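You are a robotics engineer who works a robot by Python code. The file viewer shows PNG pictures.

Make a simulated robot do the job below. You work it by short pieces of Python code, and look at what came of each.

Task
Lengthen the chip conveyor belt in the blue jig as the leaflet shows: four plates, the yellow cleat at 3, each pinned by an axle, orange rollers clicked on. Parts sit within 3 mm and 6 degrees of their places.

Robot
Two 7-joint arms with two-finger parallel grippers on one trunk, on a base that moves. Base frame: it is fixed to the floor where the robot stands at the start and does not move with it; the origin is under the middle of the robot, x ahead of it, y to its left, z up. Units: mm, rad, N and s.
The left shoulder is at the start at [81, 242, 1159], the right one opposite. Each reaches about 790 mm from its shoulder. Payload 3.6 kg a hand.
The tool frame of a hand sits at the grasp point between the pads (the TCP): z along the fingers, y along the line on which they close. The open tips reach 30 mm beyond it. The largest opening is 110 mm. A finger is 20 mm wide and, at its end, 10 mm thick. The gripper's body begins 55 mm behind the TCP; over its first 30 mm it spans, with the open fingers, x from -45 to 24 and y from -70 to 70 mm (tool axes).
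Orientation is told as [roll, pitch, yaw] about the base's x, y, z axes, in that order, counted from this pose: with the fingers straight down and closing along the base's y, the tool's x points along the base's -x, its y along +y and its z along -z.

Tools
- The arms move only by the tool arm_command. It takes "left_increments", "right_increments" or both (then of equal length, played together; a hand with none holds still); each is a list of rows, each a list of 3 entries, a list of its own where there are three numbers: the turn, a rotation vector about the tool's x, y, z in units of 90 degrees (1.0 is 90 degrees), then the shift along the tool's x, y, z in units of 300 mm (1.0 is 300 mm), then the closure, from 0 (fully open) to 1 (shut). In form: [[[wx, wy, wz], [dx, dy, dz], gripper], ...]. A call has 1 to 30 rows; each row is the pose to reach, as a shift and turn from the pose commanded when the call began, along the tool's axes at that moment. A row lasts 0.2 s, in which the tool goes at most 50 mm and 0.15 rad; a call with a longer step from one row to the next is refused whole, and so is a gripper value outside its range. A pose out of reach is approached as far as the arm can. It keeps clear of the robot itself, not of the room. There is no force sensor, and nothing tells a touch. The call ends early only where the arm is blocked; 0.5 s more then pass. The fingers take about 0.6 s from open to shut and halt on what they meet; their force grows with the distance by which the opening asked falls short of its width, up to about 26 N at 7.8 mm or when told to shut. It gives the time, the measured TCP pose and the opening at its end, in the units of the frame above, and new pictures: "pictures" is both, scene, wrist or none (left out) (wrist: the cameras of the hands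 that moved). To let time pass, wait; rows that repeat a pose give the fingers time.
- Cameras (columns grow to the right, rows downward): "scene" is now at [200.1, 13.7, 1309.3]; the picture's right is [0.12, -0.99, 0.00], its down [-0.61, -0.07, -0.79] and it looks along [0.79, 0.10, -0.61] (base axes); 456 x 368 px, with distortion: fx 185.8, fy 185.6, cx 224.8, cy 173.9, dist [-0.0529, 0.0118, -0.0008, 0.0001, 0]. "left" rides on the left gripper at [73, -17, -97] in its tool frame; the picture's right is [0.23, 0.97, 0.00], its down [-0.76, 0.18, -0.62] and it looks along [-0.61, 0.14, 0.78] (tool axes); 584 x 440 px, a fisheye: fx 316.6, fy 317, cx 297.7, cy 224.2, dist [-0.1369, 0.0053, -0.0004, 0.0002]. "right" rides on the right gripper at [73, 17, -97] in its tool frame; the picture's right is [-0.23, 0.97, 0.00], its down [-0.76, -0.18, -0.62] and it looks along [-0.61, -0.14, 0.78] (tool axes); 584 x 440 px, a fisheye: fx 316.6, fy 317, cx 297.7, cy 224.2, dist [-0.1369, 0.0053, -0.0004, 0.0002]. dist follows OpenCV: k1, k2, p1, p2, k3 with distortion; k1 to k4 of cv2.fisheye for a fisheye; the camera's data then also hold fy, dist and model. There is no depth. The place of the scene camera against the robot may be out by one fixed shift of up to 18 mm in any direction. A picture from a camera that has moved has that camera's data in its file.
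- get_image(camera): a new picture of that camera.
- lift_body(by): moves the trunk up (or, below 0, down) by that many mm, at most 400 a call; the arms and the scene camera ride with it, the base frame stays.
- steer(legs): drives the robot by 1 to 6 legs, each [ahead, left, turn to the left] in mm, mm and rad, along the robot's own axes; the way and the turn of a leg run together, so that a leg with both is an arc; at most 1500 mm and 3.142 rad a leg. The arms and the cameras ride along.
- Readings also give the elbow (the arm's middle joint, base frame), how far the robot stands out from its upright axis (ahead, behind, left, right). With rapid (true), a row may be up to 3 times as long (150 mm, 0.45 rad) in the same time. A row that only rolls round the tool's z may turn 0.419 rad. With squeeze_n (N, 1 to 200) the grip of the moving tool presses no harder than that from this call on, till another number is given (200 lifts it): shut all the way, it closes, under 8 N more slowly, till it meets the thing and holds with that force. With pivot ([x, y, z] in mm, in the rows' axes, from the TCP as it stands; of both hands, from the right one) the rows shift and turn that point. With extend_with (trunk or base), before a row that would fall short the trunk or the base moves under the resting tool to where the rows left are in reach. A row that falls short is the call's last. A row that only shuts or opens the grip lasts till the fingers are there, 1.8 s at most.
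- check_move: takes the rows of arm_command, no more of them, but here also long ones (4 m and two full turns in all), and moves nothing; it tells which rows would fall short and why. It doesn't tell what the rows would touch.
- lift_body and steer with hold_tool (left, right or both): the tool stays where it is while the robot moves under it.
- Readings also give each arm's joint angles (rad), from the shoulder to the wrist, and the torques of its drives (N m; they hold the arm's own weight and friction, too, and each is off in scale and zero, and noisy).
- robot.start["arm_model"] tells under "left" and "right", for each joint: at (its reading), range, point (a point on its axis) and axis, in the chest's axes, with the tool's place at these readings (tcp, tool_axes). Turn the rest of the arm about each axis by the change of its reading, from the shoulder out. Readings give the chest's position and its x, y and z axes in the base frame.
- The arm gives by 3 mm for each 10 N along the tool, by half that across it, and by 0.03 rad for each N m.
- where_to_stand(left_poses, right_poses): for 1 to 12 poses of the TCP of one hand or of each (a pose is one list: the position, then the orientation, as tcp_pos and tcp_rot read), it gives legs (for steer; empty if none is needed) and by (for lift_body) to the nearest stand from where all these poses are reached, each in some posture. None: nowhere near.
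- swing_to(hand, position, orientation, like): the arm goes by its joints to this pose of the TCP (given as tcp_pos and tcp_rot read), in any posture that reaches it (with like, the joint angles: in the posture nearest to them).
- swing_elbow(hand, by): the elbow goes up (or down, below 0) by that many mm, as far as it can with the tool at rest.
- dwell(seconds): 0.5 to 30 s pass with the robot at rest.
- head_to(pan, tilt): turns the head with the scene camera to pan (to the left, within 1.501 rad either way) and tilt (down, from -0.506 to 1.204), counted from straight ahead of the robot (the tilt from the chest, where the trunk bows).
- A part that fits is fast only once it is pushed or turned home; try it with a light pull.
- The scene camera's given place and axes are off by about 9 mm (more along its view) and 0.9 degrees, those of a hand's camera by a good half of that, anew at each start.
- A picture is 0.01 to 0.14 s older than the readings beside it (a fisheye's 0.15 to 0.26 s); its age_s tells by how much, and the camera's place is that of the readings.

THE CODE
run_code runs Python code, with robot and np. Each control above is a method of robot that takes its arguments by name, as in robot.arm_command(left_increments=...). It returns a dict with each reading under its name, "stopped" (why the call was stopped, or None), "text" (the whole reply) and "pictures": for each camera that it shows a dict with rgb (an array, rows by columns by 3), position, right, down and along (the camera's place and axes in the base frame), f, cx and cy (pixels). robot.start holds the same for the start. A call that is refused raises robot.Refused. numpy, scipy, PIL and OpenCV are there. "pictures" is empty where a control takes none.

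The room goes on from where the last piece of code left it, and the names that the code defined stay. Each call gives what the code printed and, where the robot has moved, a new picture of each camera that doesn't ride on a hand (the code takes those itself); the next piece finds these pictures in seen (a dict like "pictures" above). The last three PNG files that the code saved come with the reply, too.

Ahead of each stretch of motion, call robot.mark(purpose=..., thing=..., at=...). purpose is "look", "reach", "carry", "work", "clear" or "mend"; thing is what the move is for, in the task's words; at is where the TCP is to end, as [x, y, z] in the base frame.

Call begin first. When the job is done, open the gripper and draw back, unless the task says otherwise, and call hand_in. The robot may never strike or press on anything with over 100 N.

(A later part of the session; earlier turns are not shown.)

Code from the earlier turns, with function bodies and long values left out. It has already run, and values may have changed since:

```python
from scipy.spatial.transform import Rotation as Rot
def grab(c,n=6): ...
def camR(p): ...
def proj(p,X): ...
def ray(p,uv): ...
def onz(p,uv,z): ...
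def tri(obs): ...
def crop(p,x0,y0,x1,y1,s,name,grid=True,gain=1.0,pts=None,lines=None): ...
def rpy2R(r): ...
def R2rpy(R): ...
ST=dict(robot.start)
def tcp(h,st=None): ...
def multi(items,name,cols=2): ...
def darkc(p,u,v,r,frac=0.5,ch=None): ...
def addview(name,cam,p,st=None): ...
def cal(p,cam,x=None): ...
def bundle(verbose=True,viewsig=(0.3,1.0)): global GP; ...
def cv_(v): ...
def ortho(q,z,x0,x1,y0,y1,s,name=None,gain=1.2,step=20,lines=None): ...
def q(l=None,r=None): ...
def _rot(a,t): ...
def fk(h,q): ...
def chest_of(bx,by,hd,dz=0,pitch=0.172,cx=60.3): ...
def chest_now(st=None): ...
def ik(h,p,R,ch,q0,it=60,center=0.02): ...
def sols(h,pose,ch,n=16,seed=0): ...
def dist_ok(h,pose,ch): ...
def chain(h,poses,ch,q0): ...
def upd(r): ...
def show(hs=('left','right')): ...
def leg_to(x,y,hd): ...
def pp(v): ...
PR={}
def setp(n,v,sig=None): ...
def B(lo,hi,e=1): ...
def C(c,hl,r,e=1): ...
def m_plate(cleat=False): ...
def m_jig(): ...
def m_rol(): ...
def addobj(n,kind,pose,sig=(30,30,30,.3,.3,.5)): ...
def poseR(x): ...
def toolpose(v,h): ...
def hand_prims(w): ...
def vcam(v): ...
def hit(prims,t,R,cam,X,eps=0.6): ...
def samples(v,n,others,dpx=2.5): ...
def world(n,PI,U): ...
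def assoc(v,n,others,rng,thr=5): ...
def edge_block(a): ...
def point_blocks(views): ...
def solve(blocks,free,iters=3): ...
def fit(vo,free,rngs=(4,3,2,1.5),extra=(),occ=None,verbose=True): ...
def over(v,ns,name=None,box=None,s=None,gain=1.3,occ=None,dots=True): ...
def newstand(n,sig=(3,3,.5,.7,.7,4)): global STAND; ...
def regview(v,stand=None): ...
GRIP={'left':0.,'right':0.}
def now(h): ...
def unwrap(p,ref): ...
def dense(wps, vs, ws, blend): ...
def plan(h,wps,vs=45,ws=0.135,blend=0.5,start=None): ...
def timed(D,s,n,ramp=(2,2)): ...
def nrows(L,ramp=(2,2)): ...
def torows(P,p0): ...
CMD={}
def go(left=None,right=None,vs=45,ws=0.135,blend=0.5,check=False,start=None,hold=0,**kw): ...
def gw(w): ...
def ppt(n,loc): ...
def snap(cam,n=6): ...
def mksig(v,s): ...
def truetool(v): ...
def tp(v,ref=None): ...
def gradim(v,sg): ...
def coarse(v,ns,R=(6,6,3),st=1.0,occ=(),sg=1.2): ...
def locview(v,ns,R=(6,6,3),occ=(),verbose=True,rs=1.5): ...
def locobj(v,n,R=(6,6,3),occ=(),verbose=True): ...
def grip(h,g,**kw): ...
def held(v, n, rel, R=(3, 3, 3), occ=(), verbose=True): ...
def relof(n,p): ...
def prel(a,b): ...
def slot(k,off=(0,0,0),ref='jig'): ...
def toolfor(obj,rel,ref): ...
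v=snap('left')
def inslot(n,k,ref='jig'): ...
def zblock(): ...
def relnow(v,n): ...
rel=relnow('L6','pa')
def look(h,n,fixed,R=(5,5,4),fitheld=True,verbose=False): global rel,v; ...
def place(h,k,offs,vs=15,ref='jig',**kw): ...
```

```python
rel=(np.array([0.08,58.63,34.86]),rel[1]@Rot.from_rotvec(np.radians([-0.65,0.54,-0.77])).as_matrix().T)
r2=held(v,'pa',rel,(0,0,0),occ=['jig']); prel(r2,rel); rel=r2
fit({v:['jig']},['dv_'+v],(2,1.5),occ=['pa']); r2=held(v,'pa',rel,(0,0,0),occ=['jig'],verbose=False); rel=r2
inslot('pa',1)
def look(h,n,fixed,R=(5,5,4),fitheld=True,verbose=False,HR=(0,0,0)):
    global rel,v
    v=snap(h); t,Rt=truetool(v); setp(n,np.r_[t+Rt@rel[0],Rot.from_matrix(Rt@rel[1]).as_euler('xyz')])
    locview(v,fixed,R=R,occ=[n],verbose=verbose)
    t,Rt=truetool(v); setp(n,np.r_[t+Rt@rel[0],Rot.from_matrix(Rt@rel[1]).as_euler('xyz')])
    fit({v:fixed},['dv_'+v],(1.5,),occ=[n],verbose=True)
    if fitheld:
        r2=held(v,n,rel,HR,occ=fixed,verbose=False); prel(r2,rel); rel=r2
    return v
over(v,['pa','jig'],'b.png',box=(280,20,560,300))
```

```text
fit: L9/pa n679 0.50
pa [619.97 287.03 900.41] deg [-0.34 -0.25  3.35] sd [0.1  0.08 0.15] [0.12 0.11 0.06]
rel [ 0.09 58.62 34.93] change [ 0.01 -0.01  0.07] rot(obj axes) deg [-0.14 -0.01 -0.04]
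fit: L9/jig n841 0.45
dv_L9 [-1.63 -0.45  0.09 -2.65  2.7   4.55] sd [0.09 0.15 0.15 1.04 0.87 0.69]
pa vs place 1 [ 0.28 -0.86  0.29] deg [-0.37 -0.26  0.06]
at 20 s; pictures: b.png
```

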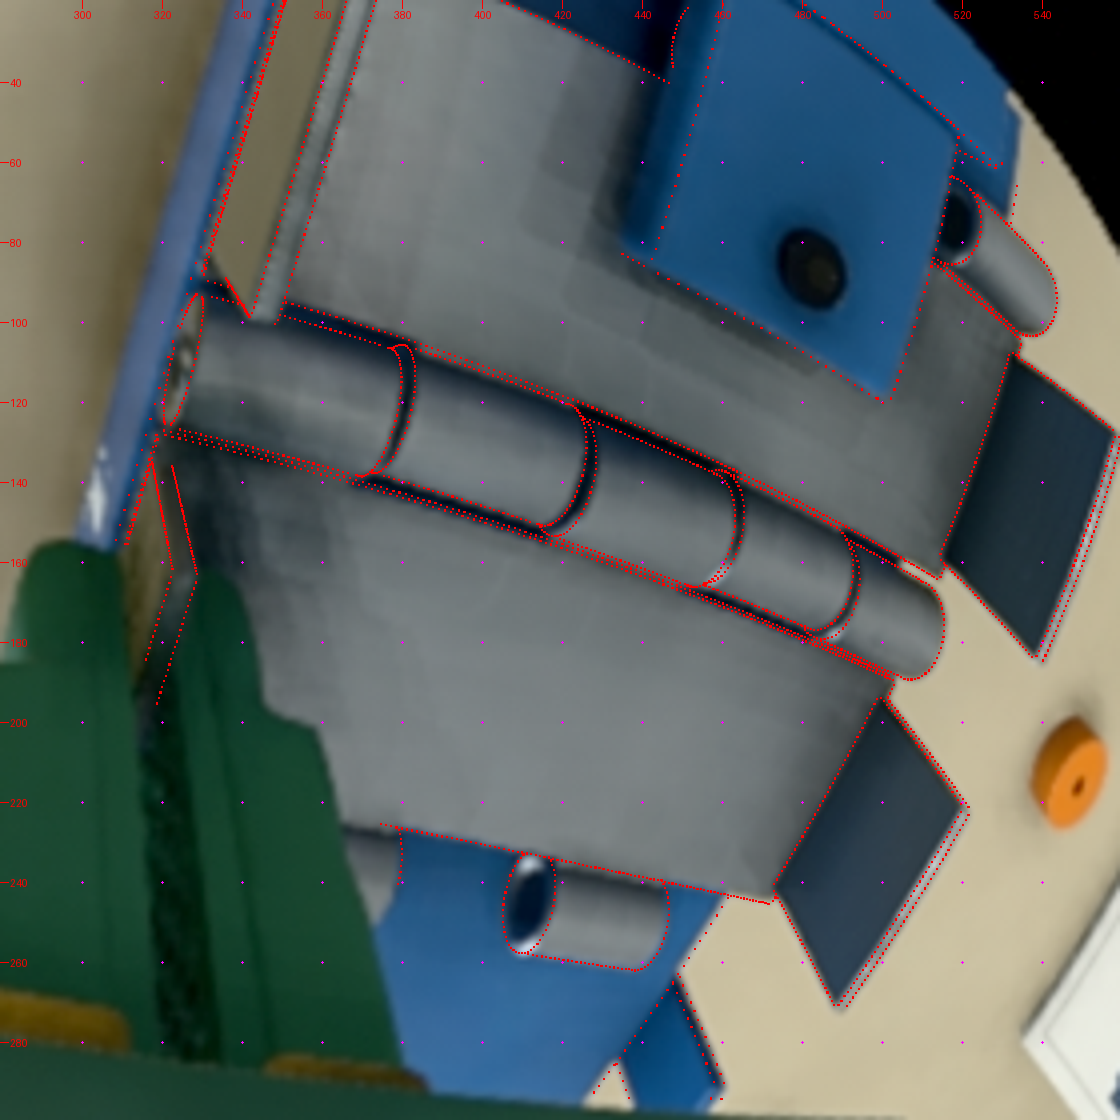

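```python
def nudge(h,d,rv=(0,0,0),g=None,n=1,**kw):
    # d, rv in base axes, from the commanded pose
    R=rpy2R(CMD[h][3:]); g=GRIP[h] if g is None else g
    rows=[[((np.array(rv)@R)*k/n/(np.pi/2)).tolist(),((np.array(d)@R)*k/n/300).tolist(),GRIP[h]+(g-GRIP[h])*k/n] for k in range(1,n+1)]
    r=upd(robot.arm_command(**{h+'_increments':rows},**kw)); GRIP[h]=g
    CMD[h]=unwrap(np.r_[CMD[h][:3]+d,R2rpy(Rot.from_rotvec(rv).as_matrix()@R)],CMD[h]); return r
JR=lambda: Rot.from_euler('z',PR['jig'][5]).as_matrix()
nudge('left',JR()@[-0.1,0.85,-0.1])
look('left','pa',['jig']); inslot('pa',1)
```

```text
fit: L10/jig n854 0.31
dv_L10 [ 0.4  -0.69  0.25 -0.43  1.36 -1.34] sd [0.1  0.15 0.15 1.04 0.86 0.7 ]
rel [ 0.5  58.26 34.52] change [ 0.42 -0.38 -0.44] rot(obj axes) deg [-0.09  0.15 -0.21]
pa vs place 1 [0.22 0.94 1.01] deg [-0.49  0.46 -0.18]
at 21 s; pictures: scene
```

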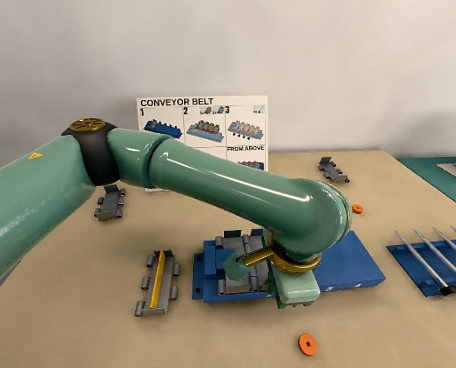

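```python
def flatfit(v,ns,others=('jig',),verbose=True,init=None):
    for n,k in ns.items():
        x=PR[n].copy()
        if init=='slot': x[:3]=slot(k)[0]; x[5]=PR['jig'][5]
        x[2]=PR['jig'][2]; x[3:5]=0; setp(n,x,[3,3,.05,.0005,.0005,.05])
    vs=[v] if isinstance(v,str) else v
    for w in vs: mksig(w,[5]*3+[3]*3)
    fit({w:list(ns)+list(others) for w in vs},list(ns)+['dv_'+w for w in vs],(2,1.5,1.2),verbose=verbose)
    for n,k in ns.items(): inslot(n,k)
PR['jig'][3:5]=0
flatfit(v,{'pa':1},init='slot')
over(v,['pa','jig'],'b.png',box=(300,70,540,210))
over(v,['pa','jig'],'a.png',box=(300,70,540,210),dots=False,gain=1.6)
```

```text
fit: L10/pa n620 0.41 L10/jig n789 0.29
pa [620.21 288.74 900.11] deg [-0.01  0.01  3.2 ] sd [0.07 0.05 0.05] [0.03 0.03 0.05]
dv_L10 [ 0.05 -0.34  0.98  4.13  4.57 -0.31] sd [0.1  0.16 0.13 0.99 0.9  0.73]
pa vs place 1 [0.6  0.83 0.02] deg [-0.01  0.01 -0.08]
at 21 s; pictures: b.png, a.png
```

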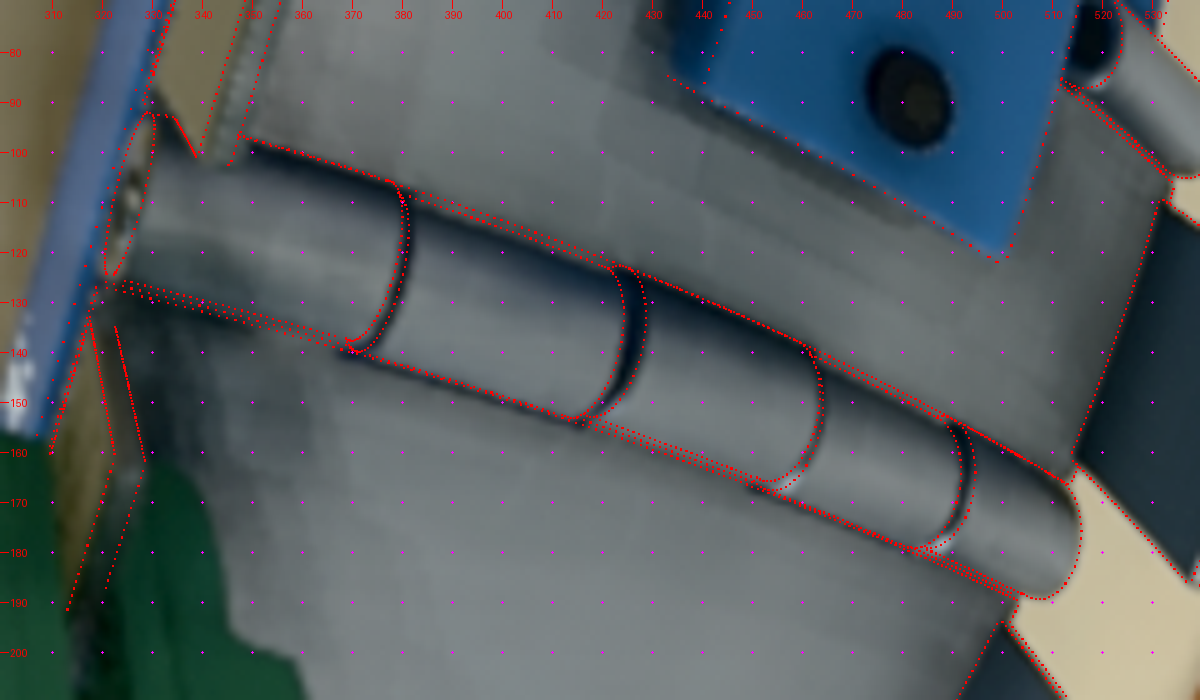

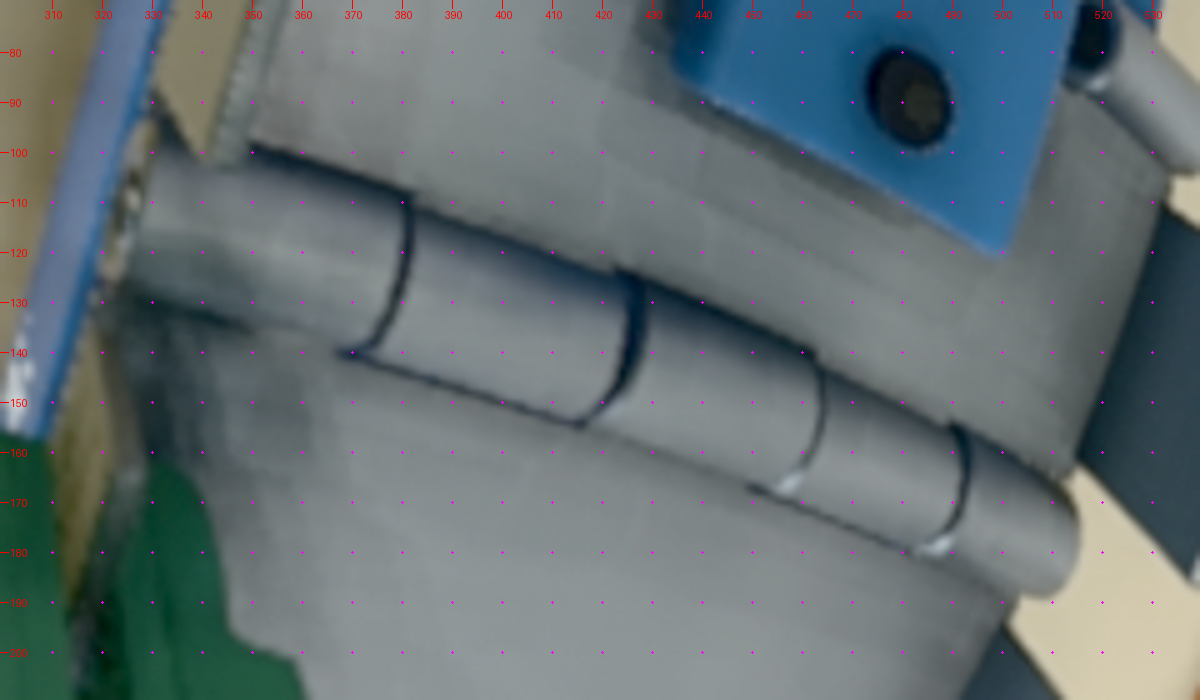

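```python
s=tp(v,CMD['left'])
robot.mark(purpose='clear',thing='first grey plate',at=[s[0],s[1],975])
grip('left',gw(22))
go(left=[np.r_[s[:2],975,s[3:]]],start={'left':s},vs=30)
v1=snap('left'); locview(v1,['jig','pa'],rs=3,verbose=False); flatfit(v1,{'pa':1})
over(v1,['pa','jig'],'a.png',box=(260,0,560,260))
wb=ppt('pb',[-58.5,0,0]); yb=PR['pb'][5]-np.pi/2; print(wb,yb)
s=tp(v1,CMD['left'])
wps=[np.r_[s[0]+15,s[1]+30,1005,0,0,s[5]+.25,gw(26)],np.r_[wb[0]-15,wb[1]-10,985,0,0,yb-.15,gw(36)],np.r_[wb[:2],940,0,0,yb,gw(36)]]
P=go(left=wps,start={'left':s},check=True)
```

```text
width 21.8
left 3 rows; err [-1.16 -1.05  1.1 ] [-1.1  8.  -2.6] w 21.8 q [ 1.83  0.03 -1.61  1.87  2.23 -1.84  1.05]
fit: L11/pa n615 0.36 L11/jig n696 0.29
pa [620.09 288.86 900.1 ] deg [-0.02  0.01  3.24] sd [0.06 0.06 0.05] [0.03 0.03 0.06]
dv_L11 [ 0.07 -1.16 -0.22  1.05  0.91 -0.88] sd [0.17 0.26 0.17 1.32 1.01 0.88]
pa vs place 1 [0.48 0.96 0.02] deg [-0.02  0.01 -0.04]
[873.02 740.66 855.41] 1.8545810648626504
left 27 rows: left hand would fall short: row 26, 27 (row 26: joint 6, 7 at its end (1 is at the shoulder); short by 22.0 mm and 0.07 rad; another posture of the arm reaches the last pose; with extend_with the robot looks for a place from which the rows are in reach)
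at 22 s; pictures: scene, a.png
```

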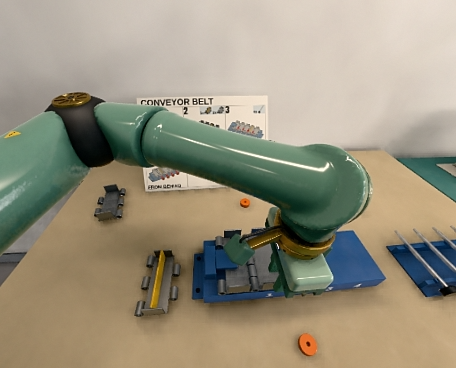

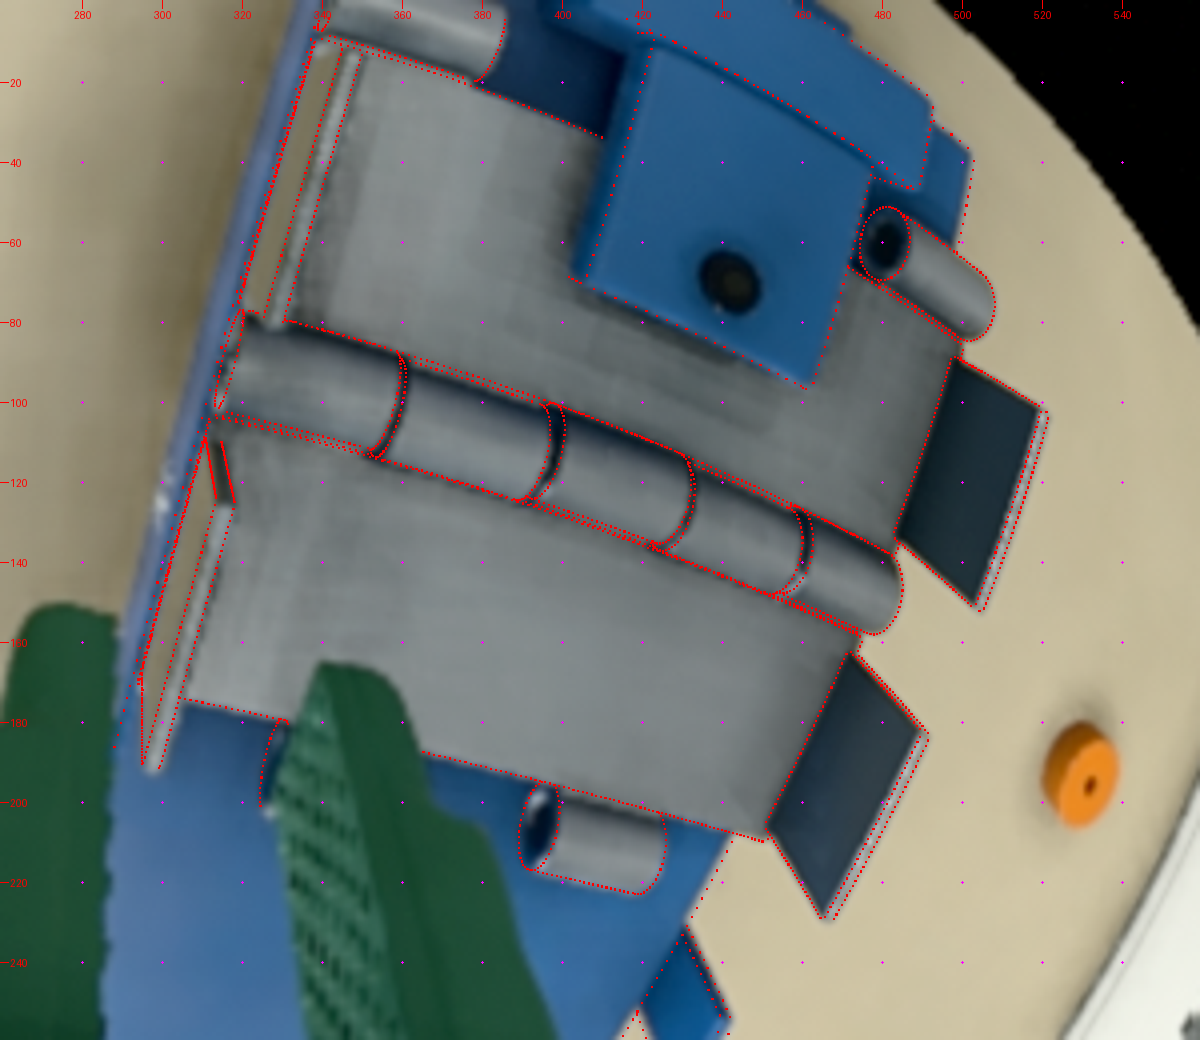

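```python
def selfmotion(h,p,q0,ch=None,steps=60,dq=0.05):
    ch=ch or chest_now(); R=rpy2R(p[3:6]); q,e,el,m=ik(h,p[:3],R,ch,q0); out=[(q,e,el,m)]
    for sgn in(1,-1):
        qq=q.copy(); prev=None
        for i in range(steps):
            t,Rt,ax,pt=fk(h,qq); J=np.r_[np.cross(ax,t-pt).T/300,ax.T]; nv=np.linalg.svd(J)[2][-1]
            if prev is None: nv=nv*sgn*np.sign(nv[2])
            elif nv@prev<0: nv=-nv
            prev=nv; qq,e,el,m=ik(h,p[:3],R,ch,qq+dq*nv,it=12,center=0)
            if m<0.03 or e>2: break
            if i%6==5: out.append((qq,e,el,m))
    return sorted(out,key=lambda o:o[2][2])
for o in selfmotion('left',wps[-1],[1.58,0.85,-1.53,1.01,2.05,-1.73,2.68]): print(o[0],round(o[1],1),o[2].round(),round(o[3],2))
fin=np.r_[wb[:2],890,0,0,yb,gw(20)]
for nm,w in dict(low=[np.r_[s[0]+5,s[1]+30,985,0,0,s[5]+.25],np.r_[wb[0]-60,wb[1]-30,945,0,0,yb-.3],fin],
   early=[np.r_[s[0]+5,s[1]+100,990,0,0,0],np.r_[700,650,960,0,0,yb-.6],np.r_[wb[:2],935,0,0,yb],fin],
   late=[np.r_[s[0]+15,s[1]+30,990,0,0,s[5]+.1],np.r_[wb[0]-15,wb[1]-10,945,0,0,0.3],np.r_[wb[:2],935,0,0,yb],fin]).items():
    print(nm); go(left=w,start={'left':s},check=True)
```

```text
[ 1.28  0.77 -0.74  1.09  1.88 -2.3   2.95] 0.0 [ 593.  788. 1072.] 0.05
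[ 1.38  0.83 -0.96  1.09  1.95 -2.16  2.91] 0.0 [ 592.  799. 1092.] 0.09
[ 1.49  0.87 -1.19  1.09  2.02 -2.03  2.86] 0.0 [ 591.  806. 1113.] 0.14
[ 1.61  0.89 -1.42  1.09  2.09 -1.91  2.81] 0.0 [ 592.  809. 1133.] 0.19
[ 1.73  0.89 -1.65  1.09  2.17 -1.79  2.76] 0.0 [ 593.  810. 1154.] 0.25
[ 1.85  0.87 -1.88  1.09  2.25 -1.68  2.7 ] 0.0 [ 595.  807. 1174.] 0.3
[ 1.96  0.84 -2.11  1.09  2.34 -1.57  2.63] 0.0 [ 597.  801. 1194.] 0.37
[ 2.06  0.79 -2.32  1.09  2.46 -1.46  2.55] 0.0 [ 600.  791. 1213.] 0.24
[ 2.14  0.72 -2.53  1.09  2.59 -1.36  2.46] 0.0 [ 604.  778. 1231.] 0.03
low
left 27 rows: left hand would fall short: row 25, 26, 27 (row 25: joint 6, 7 at its end (1 is at the shoulder); short by 2.0 mm and 0.087 rad; another posture of the arm reaches the last pose; with extend_with the robot looks for a place from which the rows are in reach)
early
left 28 rows: left hand would fall short: row 26, 27, 28 (row 26: joint 6, 7 at its end (1 is at the shoulder); short by 12.0 mm and 0.035 rad; another posture of the arm reaches the last pose; with extend_with the robot looks for a place from which the rows are in reach)
late
left 27 rows: left hand would fall short: row 25, 26, 27 (row 25: joint 6, 7 at its end (1 is at the shoulder); short by 2.0 mm and 0.262 rad; another posture of the arm reaches the last pose; with extend_with the robot looks for a place from which the rows are in reach)
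at 22 s; pictures: scene
```

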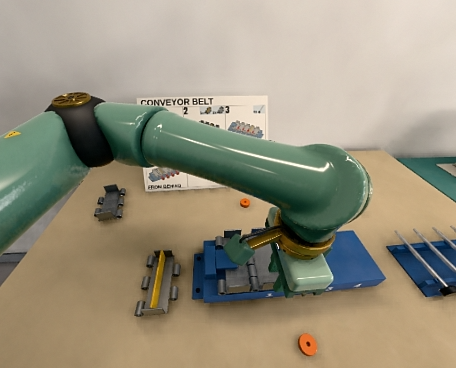

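```python
def simswing(h,q1,n=11):
    c,Rc=chest_now(); q0=np.array(ST[h+'_joint angles'])
    for u in np.linspace(0,1,n):
        t,R,ax,pt=fk(h,q0+(np.array(q1)-q0)*u); t=c+Rc@t; R=Rc@R
        print(round(u,1),'tcp',t.round(),'tip',(t+30*R[:,2]).round(),'cam',(t+R@[73,0,-97]).round(),'tilt',round(np.degrees(np.arccos(-R[2,2])),1),'elbow',(c+Rc@pt[3]).round())
T=np.r_[wb[:2],950,0,0,yb]
qb,e,el,m=ik('left',T[:3],rpy2R(T[3:]),chest_now(),[1.85,0.87,-1.88,1.09,2.25,-1.68,2.7],center=0); print(qb,e,el,m)
simswing('left',qb)
```

```text
[ 1.87  0.88 -1.88  1.09  2.26 -1.71  2.71] 1.5566717804022086e-05 [ 593.85  807.36 1178.05] 0.29198442083799714
0.0 tcp [560. 283. 977.] tip [560. 284. 947.] cam [ 556.  354. 1076.] tilt 1.0 elbow [ 649.  555. 1184.]
0.1 tcp [609. 300. 974.] tip [609. 300. 944.] cam [ 582.  365. 1073.] tilt 1.4 elbow [ 654.  581. 1184.]
0.2 tcp [658. 324. 971.] tip [657. 324. 941.] cam [ 610.  376. 1070.] tilt 1.6 elbow [ 656.  608. 1185.]
0.3 tcp [704. 355. 968.] tip [703. 356. 938.] cam [ 642.  388. 1067.] tilt 1.7 elbow [ 656.  634. 1185.]
0.4 tcp [747. 393. 965.] tip [746. 394. 935.] cam [ 677.  404. 1064.] tilt 1.8 elbow [ 653.  661. 1185.]
0.5 tcp [785. 439. 963.] tip [784. 439. 933.] cam [ 715.  425. 1061.] tilt 1.7 elbow [ 649.  687. 1185.]
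0.6 tcp [817. 490. 960.] tip [817. 490. 930.] cam [ 756.  454. 1059.] tilt 1.5 elbow [ 642.  713. 1184.]
0.7 tcp [843. 547. 958.] tip [843. 547. 928.] cam [ 797.  492. 1056.] tilt 1.3 elbow [ 633.  738. 1183.]
0.8 tcp [862. 609. 955.] tip [861. 609. 925.] cam [ 836.  541. 1053.] tilt 1.0 elbow [ 622.  762. 1182.]
0.9 tcp [872. 673. 953.] tip [872. 673. 923.] cam [ 869.  601. 1050.] tilt 0.6 elbow [ 609.  785. 1180.]
1.0 tcp [873. 741. 950.] tip [873. 741. 920.] cam [ 893.  671. 1047.] tilt 0.4 elbow [ 594.  807. 1178.]
at 22 s; pictures: none, as the robot has not moved
```

```python
T=np.r_[wb[:2],1000,0,0,yb]
qb,e,el,m=ik('left',T[:3],rpy2R(T[3:]),chest_now(),qb,center=0); print(qb,e,el,m)
robot.mark(purpose='reach',thing='second grey plate',at=[wb[0],wb[1],890])
r=upd(robot.swing_to(hand='left',position=T[:3].tolist(),orientation=T[3:].tolist(),like=qb.tolist())); CMD['left']=T.copy(); show(['left'])
v=snap('left'); locview(v,['pb'],rs=3)
tgt=np.r_[wb[:2],PR['pb'][2]+35,0,0,yb]; s=tp(v,tgt); print(s)
over(v,['pb'],'a.png',box=(100,0,584,320))
P=go(left=[np.r_[tgt[:2],925,tgt[3:]],tgt],start={'left':s},check=True)
```

```text
[ 1.97  0.87 -1.88  1.09  2.34 -1.84  2.77] 7.883056399927486e-06 [ 591.39  807.19 1199.62] 0.23589901567650973
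left [ 872.   741.5 1001. ] [-0.002, 0.004, 1.856] w 21.8 q [ 1.97  0.89 -1.87  1.1   2.34 -1.85  2.78] el [588.6, 809.5, 1195.4]
t 24.4 base [227.4, 391.7, -0.14] chest [291.8, 383.1, 1159.7]
fit: L12/pb n556 0.44
dv_L12 [ 1.91  0.62 -1.09  0.74  2.23  0.95] sd [0.53 0.68 0.38 2.57 2.05 1.39]
[ 873.45  740.06 1000.37    0.      0.      1.86]
left 4 rows: every row is in reach
at 24 s; pictures: scene, a.png
```

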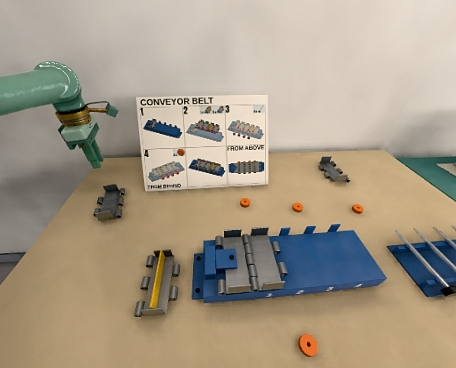

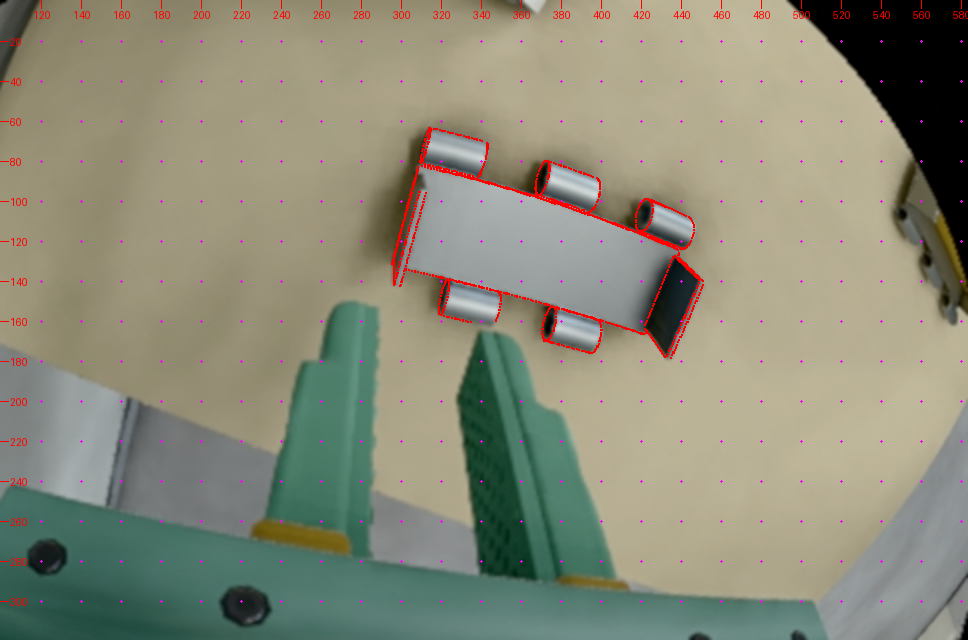

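```python
go(left=[tgt],start={'left':s},vs=30)
v=snap('left'); locview(v,['pb'],rs=3); e=tp(v,tgt)-tgt; print(e[:3],e[3:]*1e3)
over(v,['pb'],'b.png',box=(220,60,560,320))
```

```text
left 6 rows; err [-0.12  1.04 -1.21] [-2.  -5.  -1.6] w 21.8 q [ 1.74  0.87 -1.85  1.07  2.16 -1.58  2.66]
fit: L13/pb n747 0.47
dv_L13 [ 1.55  0.39 -1.33  1.16  1.27  4.75] sd [0.19 0.29 0.23 1.74 1.51 0.92]
[ 0.63 -0.12  1.25] [ 3.14 -6.85 -3.12]
at 26 s; pictures: scene, b.png
```

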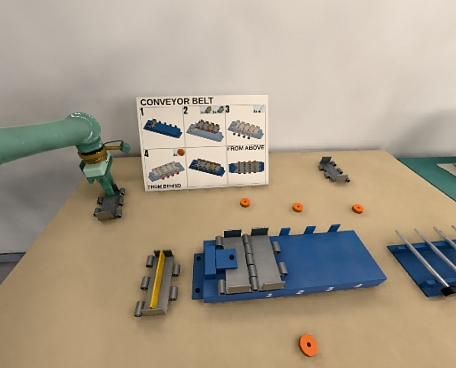

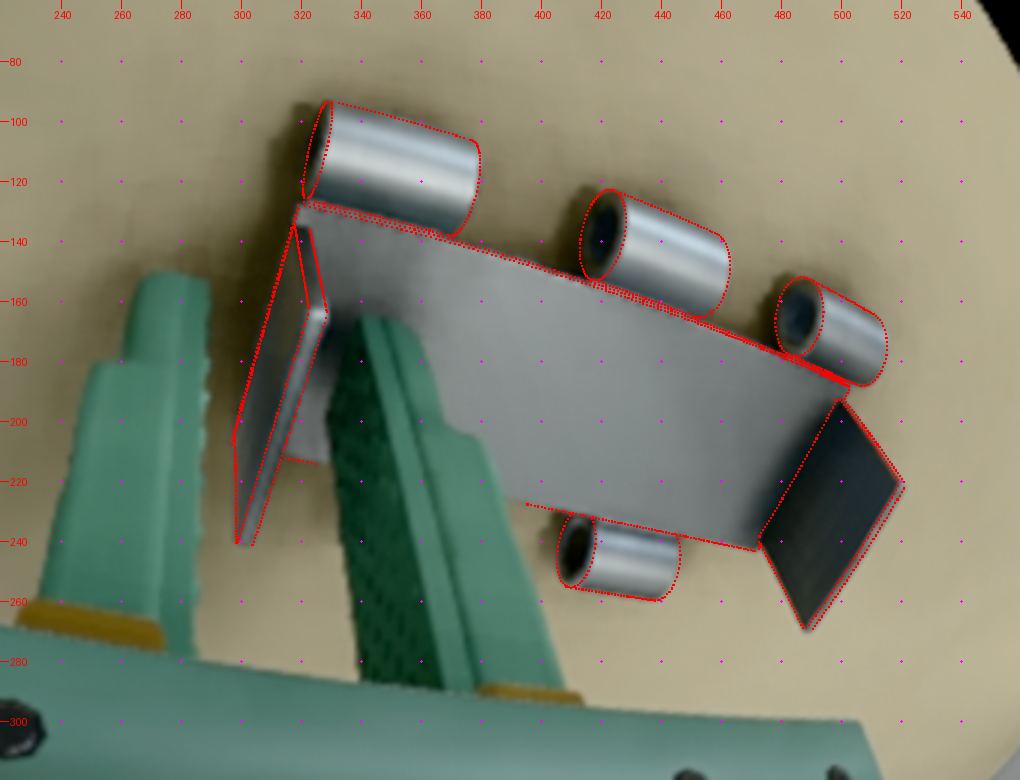

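```python
s=tp(v,tgt); rel0=relof('pb',s); rel=(np.array([rel0[0][0],58.6,rel0[0][2]]),rel[1].copy())
grip('left',1.0)
T=toolfor(slot(2,(-1.5,-7,26)),rel,[0,0,0,0,0,-1.5]); print(T)
wps=[np.r_[s[0]-3,s[1]-3,965,s[3:5],s[5]-.03],np.r_[800,620,1003,0,0,0.9],np.r_[T[0]+12,T[1]+5,1003,T[3:5],T[5]+.08],T]
P=go(left=wps,start={'left':s},check=True)
```

```text
width 2.7
[563.49 213.11 962.1    0.01   0.01  -1.51]
left 28 rows: left hand would fall short: row 26 (row 26: joint 5, 7 at its end (1 is at the shoulder); short by 16.0 mm and 3.595 rad; another posture of the arm reaches the last pose; with extend_with the robot looks for a place from which the rows are in reach)
at 27 s; pictures: scene
```

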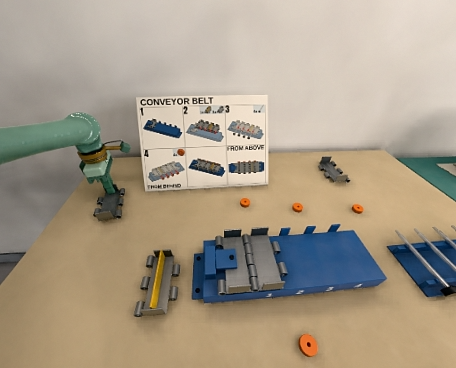

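```python
def torows(P,p0):
    Rb=rpy2R(p0[3:6]); prev=np.zeros(3); out=[]
    for p in P:
        rv=Rot.from_matrix(Rb.T@rpy2R(p[3:6])).as_rotvec(); a=np.linalg.norm(rv)
        if a>1.5:
            alt=rv*(1-2*np.pi/a)
            if np.linalg.norm(alt-prev)<np.linalg.norm(rv-prev): rv=alt
        prev=rv; out.append([(rv/(np.pi/2)).tolist(),((p[:3]-p0[:3])@Rb/300).tolist(),float(np.clip(p[6],0,1))])
    return out
def okpath(h,P,p0):
    idx=np.unique(np.linspace(0,len(P)-1,min(len(P),30)).round().astype(int))
    t=robot.check_move(**{h+'_increments':torows(P[idx],p0)})['text']
    if 'every row is in reach' not in t: print(h,t); return False
    return True
def safego(start=None,**kw):
    hs=[h for h in('left','right') if kw.get(h) is not None]
    for h in hs:
        D,ss=plan(h,kw[h],kw.get('vs',45),kw.get('ws',.135),kw.get('blend',.5),(start or {}).get(h))
        if not okpath(h,timed(D,ss,nrows(ss[-1])),D[0]): raise RuntimeError('out of reach')
    return go(start=start,**kw)
robot.mark(purpose='carry',thing='second grey plate',at=T[:3].tolist())
safego(left=wps,start={'left':s})
look('left','pb',['jig','pa'],R=(7,7,5),HR=(1,1,1)); inslot('pb',2)
over(v,['pb','pa','jig'],'b.png',box=(260,0,584,320))
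```

```text
left 28 rows; err [-1.39  2.69 -3.5 ] [ 1.9  3.7 -1.7] w 2.7 q [ 1.62 -0.18 -1.49  1.6   2.16 -2.09  1.11]
fit: L14/jig n323 0.58 L14/pa n691 0.46
dv_L14 [-1.54 -2.49 -0.08 -3.    3.06  6.14] sd [0.13 0.21 0.19 1.12 0.93 0.79]
rel [ 0.04 58.58 33.61] change [-0.1  -0.02 -2.82] rot(obj axes) deg [1.02 0.03 0.24]
pb vs place 2 [-2.9  -2.83 25.8 ] deg [ 0.86 -0.41  0.15]
at 33 s; pictures: scene, b.png
```

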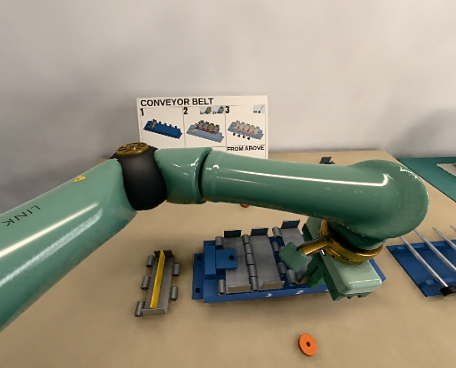

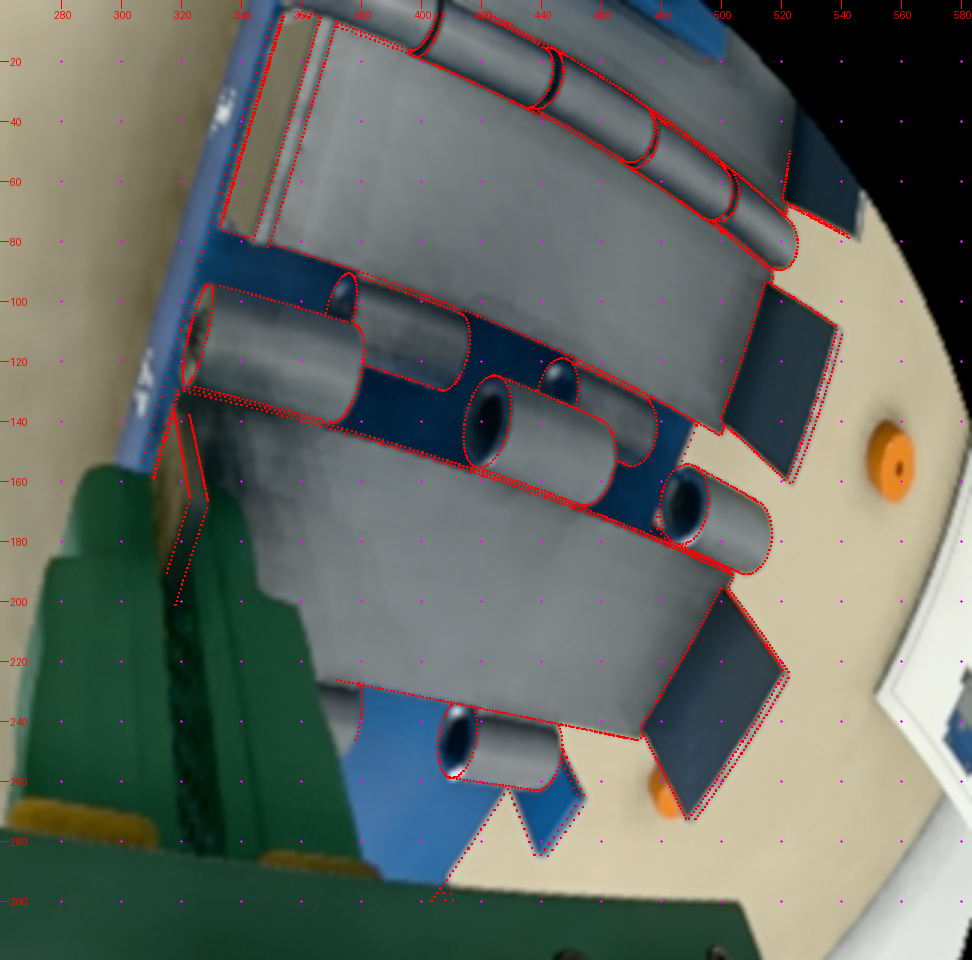

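```python
place('left',2,[(-1.8,-8,16)],vs=8)
look('left','pb',['jig','pa']); inslot('pb',2)
over(v,['pb','pa','jig'],'b.png',box=(280,20,560,300))
```

```text
left 3 rows; err [-0.11 -1.27  0.25] [-2.7  2.4  2.5] w 2.7 q [ 1.59 -0.18 -1.49  1.59  2.11 -2.07  1.09]
fit: L15/jig n266 1.00 L15/pa n613 0.27
dv_L15 [-1.78 -0.77 -1.15 -0.97 -1.33  1.89] sd [0.11 0.2  0.19 1.18 0.89 0.8 ]
rel [ 0.02 58.56 33.57] change [-0.01 -0.02 -0.05] rot(obj axes) deg [ 0.06  0.02 -0.  ]
pb vs place 2 [-2.87 -7.84 16.97] deg [0.08 0.04 0.01]
at 34 s; pictures: scene, b.png
```

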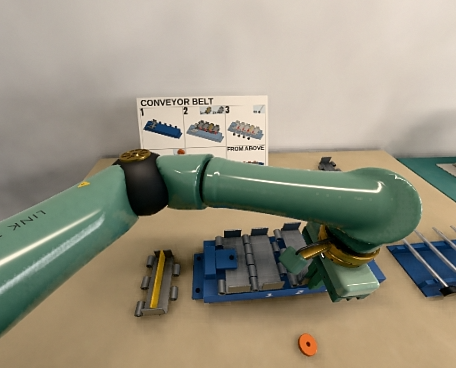

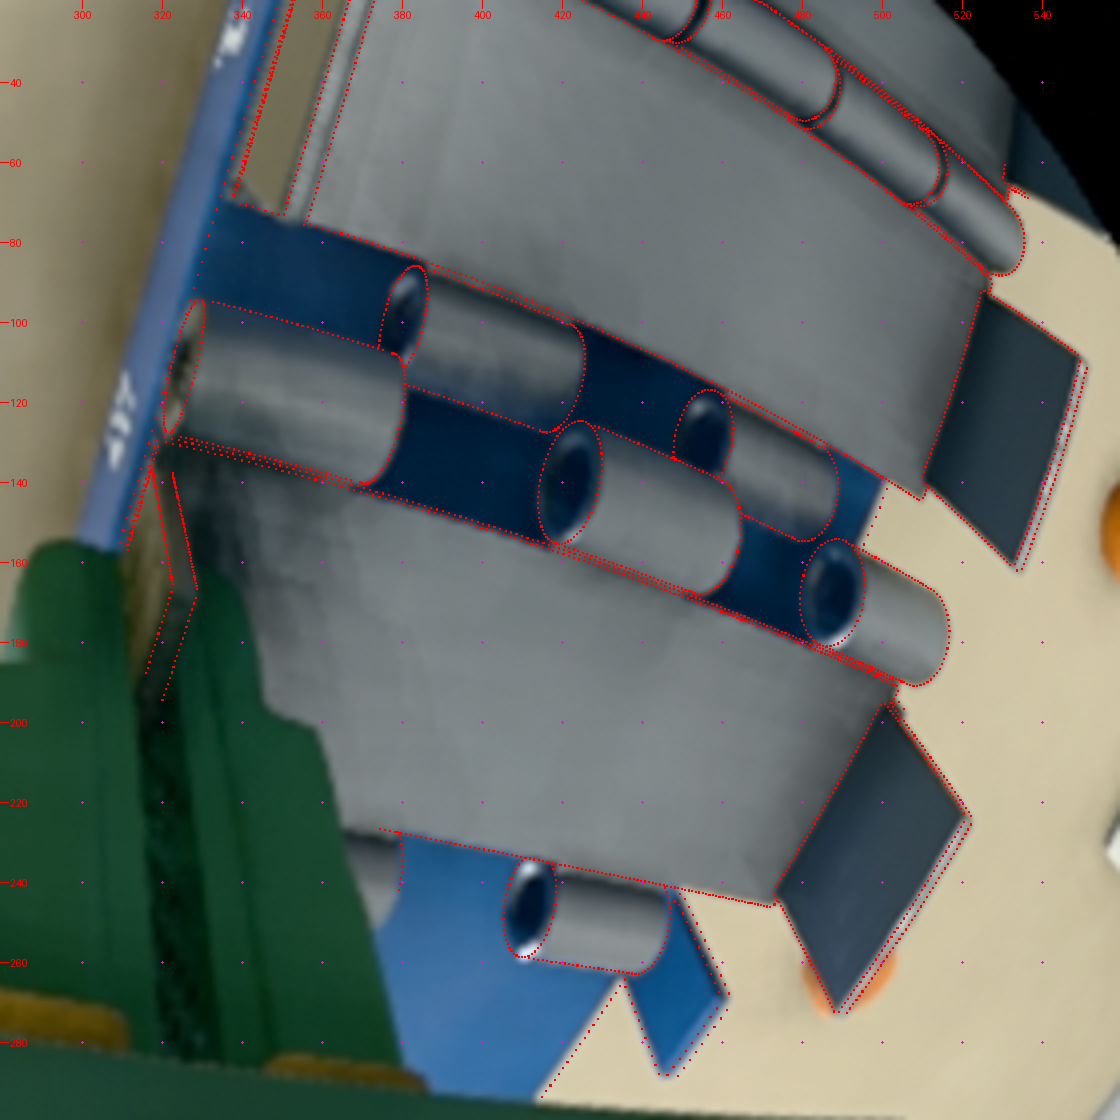

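```python
place('left',2,[(0.2,-8,14.8),(0.2,-3,2.5)],vs=5,blend=0.25)
look('left','pb',['jig','pa']); inslot('pb',2)
over(v,['pb','pa','jig'],'b.png',box=(280,20,560,300))
```

```text
left 5 rows; err [-0.73 -3.71  1.22] [-4.   1.4 -0.6] w 2.7 q [ 1.55 -0.16 -1.51  1.6   2.07 -2.05  1.07]
fit: L16/jig n263 0.61 L16/pa n745 0.33
dv_L16 [ 0.17 -0.25  0.38 -2.45  0.83 -0.22] sd [0.1  0.16 0.15 1.09 0.83 0.69]
rel [-0.03 58.49 33.56] change [-0.06 -0.07 -0.01] rot(obj axes) deg [-0.18 -0.08 -0.03]
pb vs place 2 [ 0.82 -5.26  2.83] deg [-0.27  0.13 -0.09]
at 36 s; pictures: scene, b.png
```

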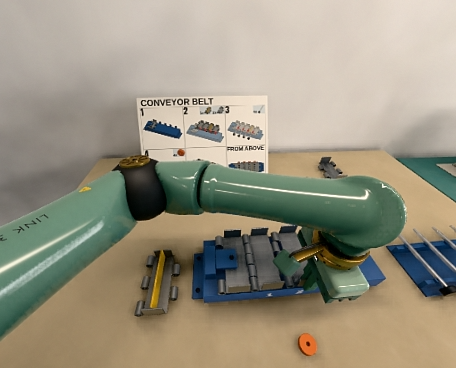

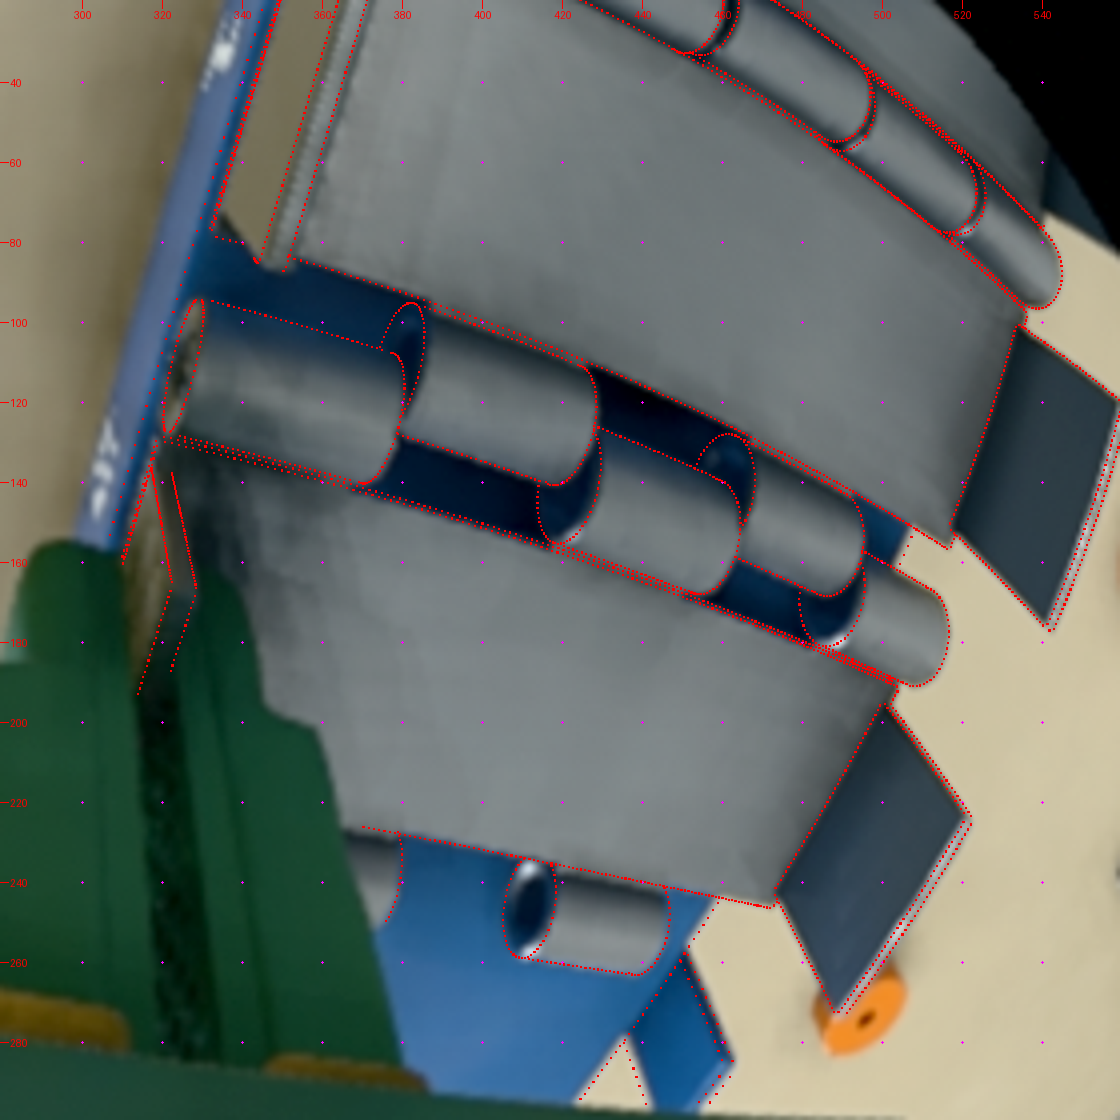

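```python
place('left',2,[(0.3,0.2,0.1)],vs=3)
look('left','pb',['jig','pa']); inslot('pb',2)
keep=PR['pb'].copy(); flatfit(v,{'pb':2},others=('jig','pa'))
over(v,['pb','pa','jig'],'b.png',box=(280,20,560,300),dots=False)
```

```text
left 4 rows; err [-1.56 -0.64  1.24] [-2.6 -3.8 -1.1] w 2.7 q [ 1.55 -0.15 -1.51  1.63  2.07 -2.05  1.08]
fit: L17/jig n315 0.61 L17/pa n802 0.40
dv_L17 [ 0.4  -1.23  0.83 -1.4   0.09  0.89] sd [0.09 0.15 0.14 1.02 0.82 0.66]
rel [-0.11 58.56 33.7 ] change [-0.07  0.07  0.14] rot(obj axes) deg [-0.11 -0.07 -0.06]
pb vs place 2 [ 0.82 -0.5   0.1 ] deg [-0.51  0.12 -0.15]
fit: L17/pb n597 0.41 L17/jig n271 0.54 L17/pa n735 0.34
pb [624.23 223.99 900.08] deg [-0.01  0.01  3.23] sd [0.07 0.06 0.05] [0.03 0.03 0.06]
dv_L17 [ 0.29 -1.12  1.03 -0.18  1.16  1.3 ] sd [0.1  0.15 0.13 0.93 0.83 0.68]
pb vs place 2 [ 0.91 -0.54 -0.01] deg [-0.01  0.01 -0.05]
at 37 s; pictures: scene, b.png
```

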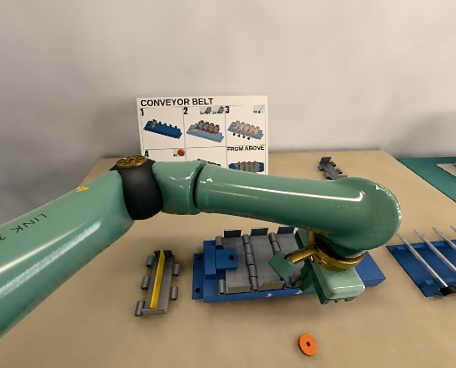

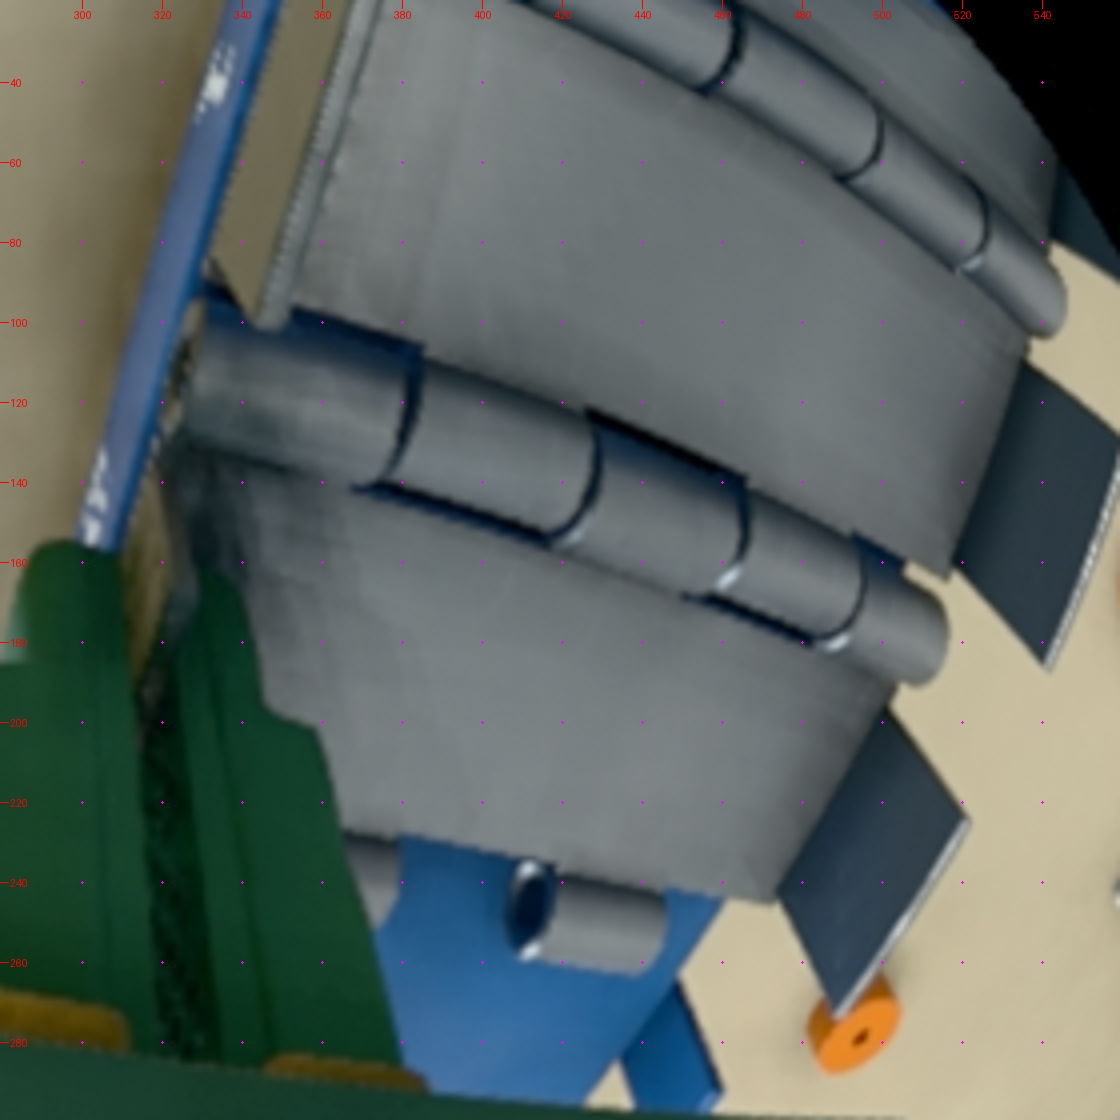

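```python
nudge('left',JR()@[-0.3,0.8,0])
look('left','pb',['jig','pa'],fitheld=False); flatfit(v,{'pb':2},others=('jig','pa'))
over(v,['pb','pa','jig'],'b.png',box=(280,20,560,300),dots=False)
```

```text
fit: L18/jig n316 0.65 L18/pa n823 0.49
dv_L18 [-1.2  -2.11 -0.07 -4.81  3.67  5.05] sd [0.09 0.14 0.15 0.99 0.82 0.64]
fit: L18/pb n568 0.38 L18/jig n285 0.62 L18/pa n697 0.42
pb [623.71 224.99 900.13] deg [-0.01 -0.03  3.16] sd [0.07 0.07 0.05] [0.03 0.03 0.06]
dv_L18 [-1.45 -2.04  0.57 -2.51  6.4   6.13] sd [0.09 0.15 0.13 0.92 0.86 0.67]
pb vs place 2 [0.45 0.48 0.04] deg [-0.01 -0.03 -0.12]
at 37 s; pictures: scene, b.png
```

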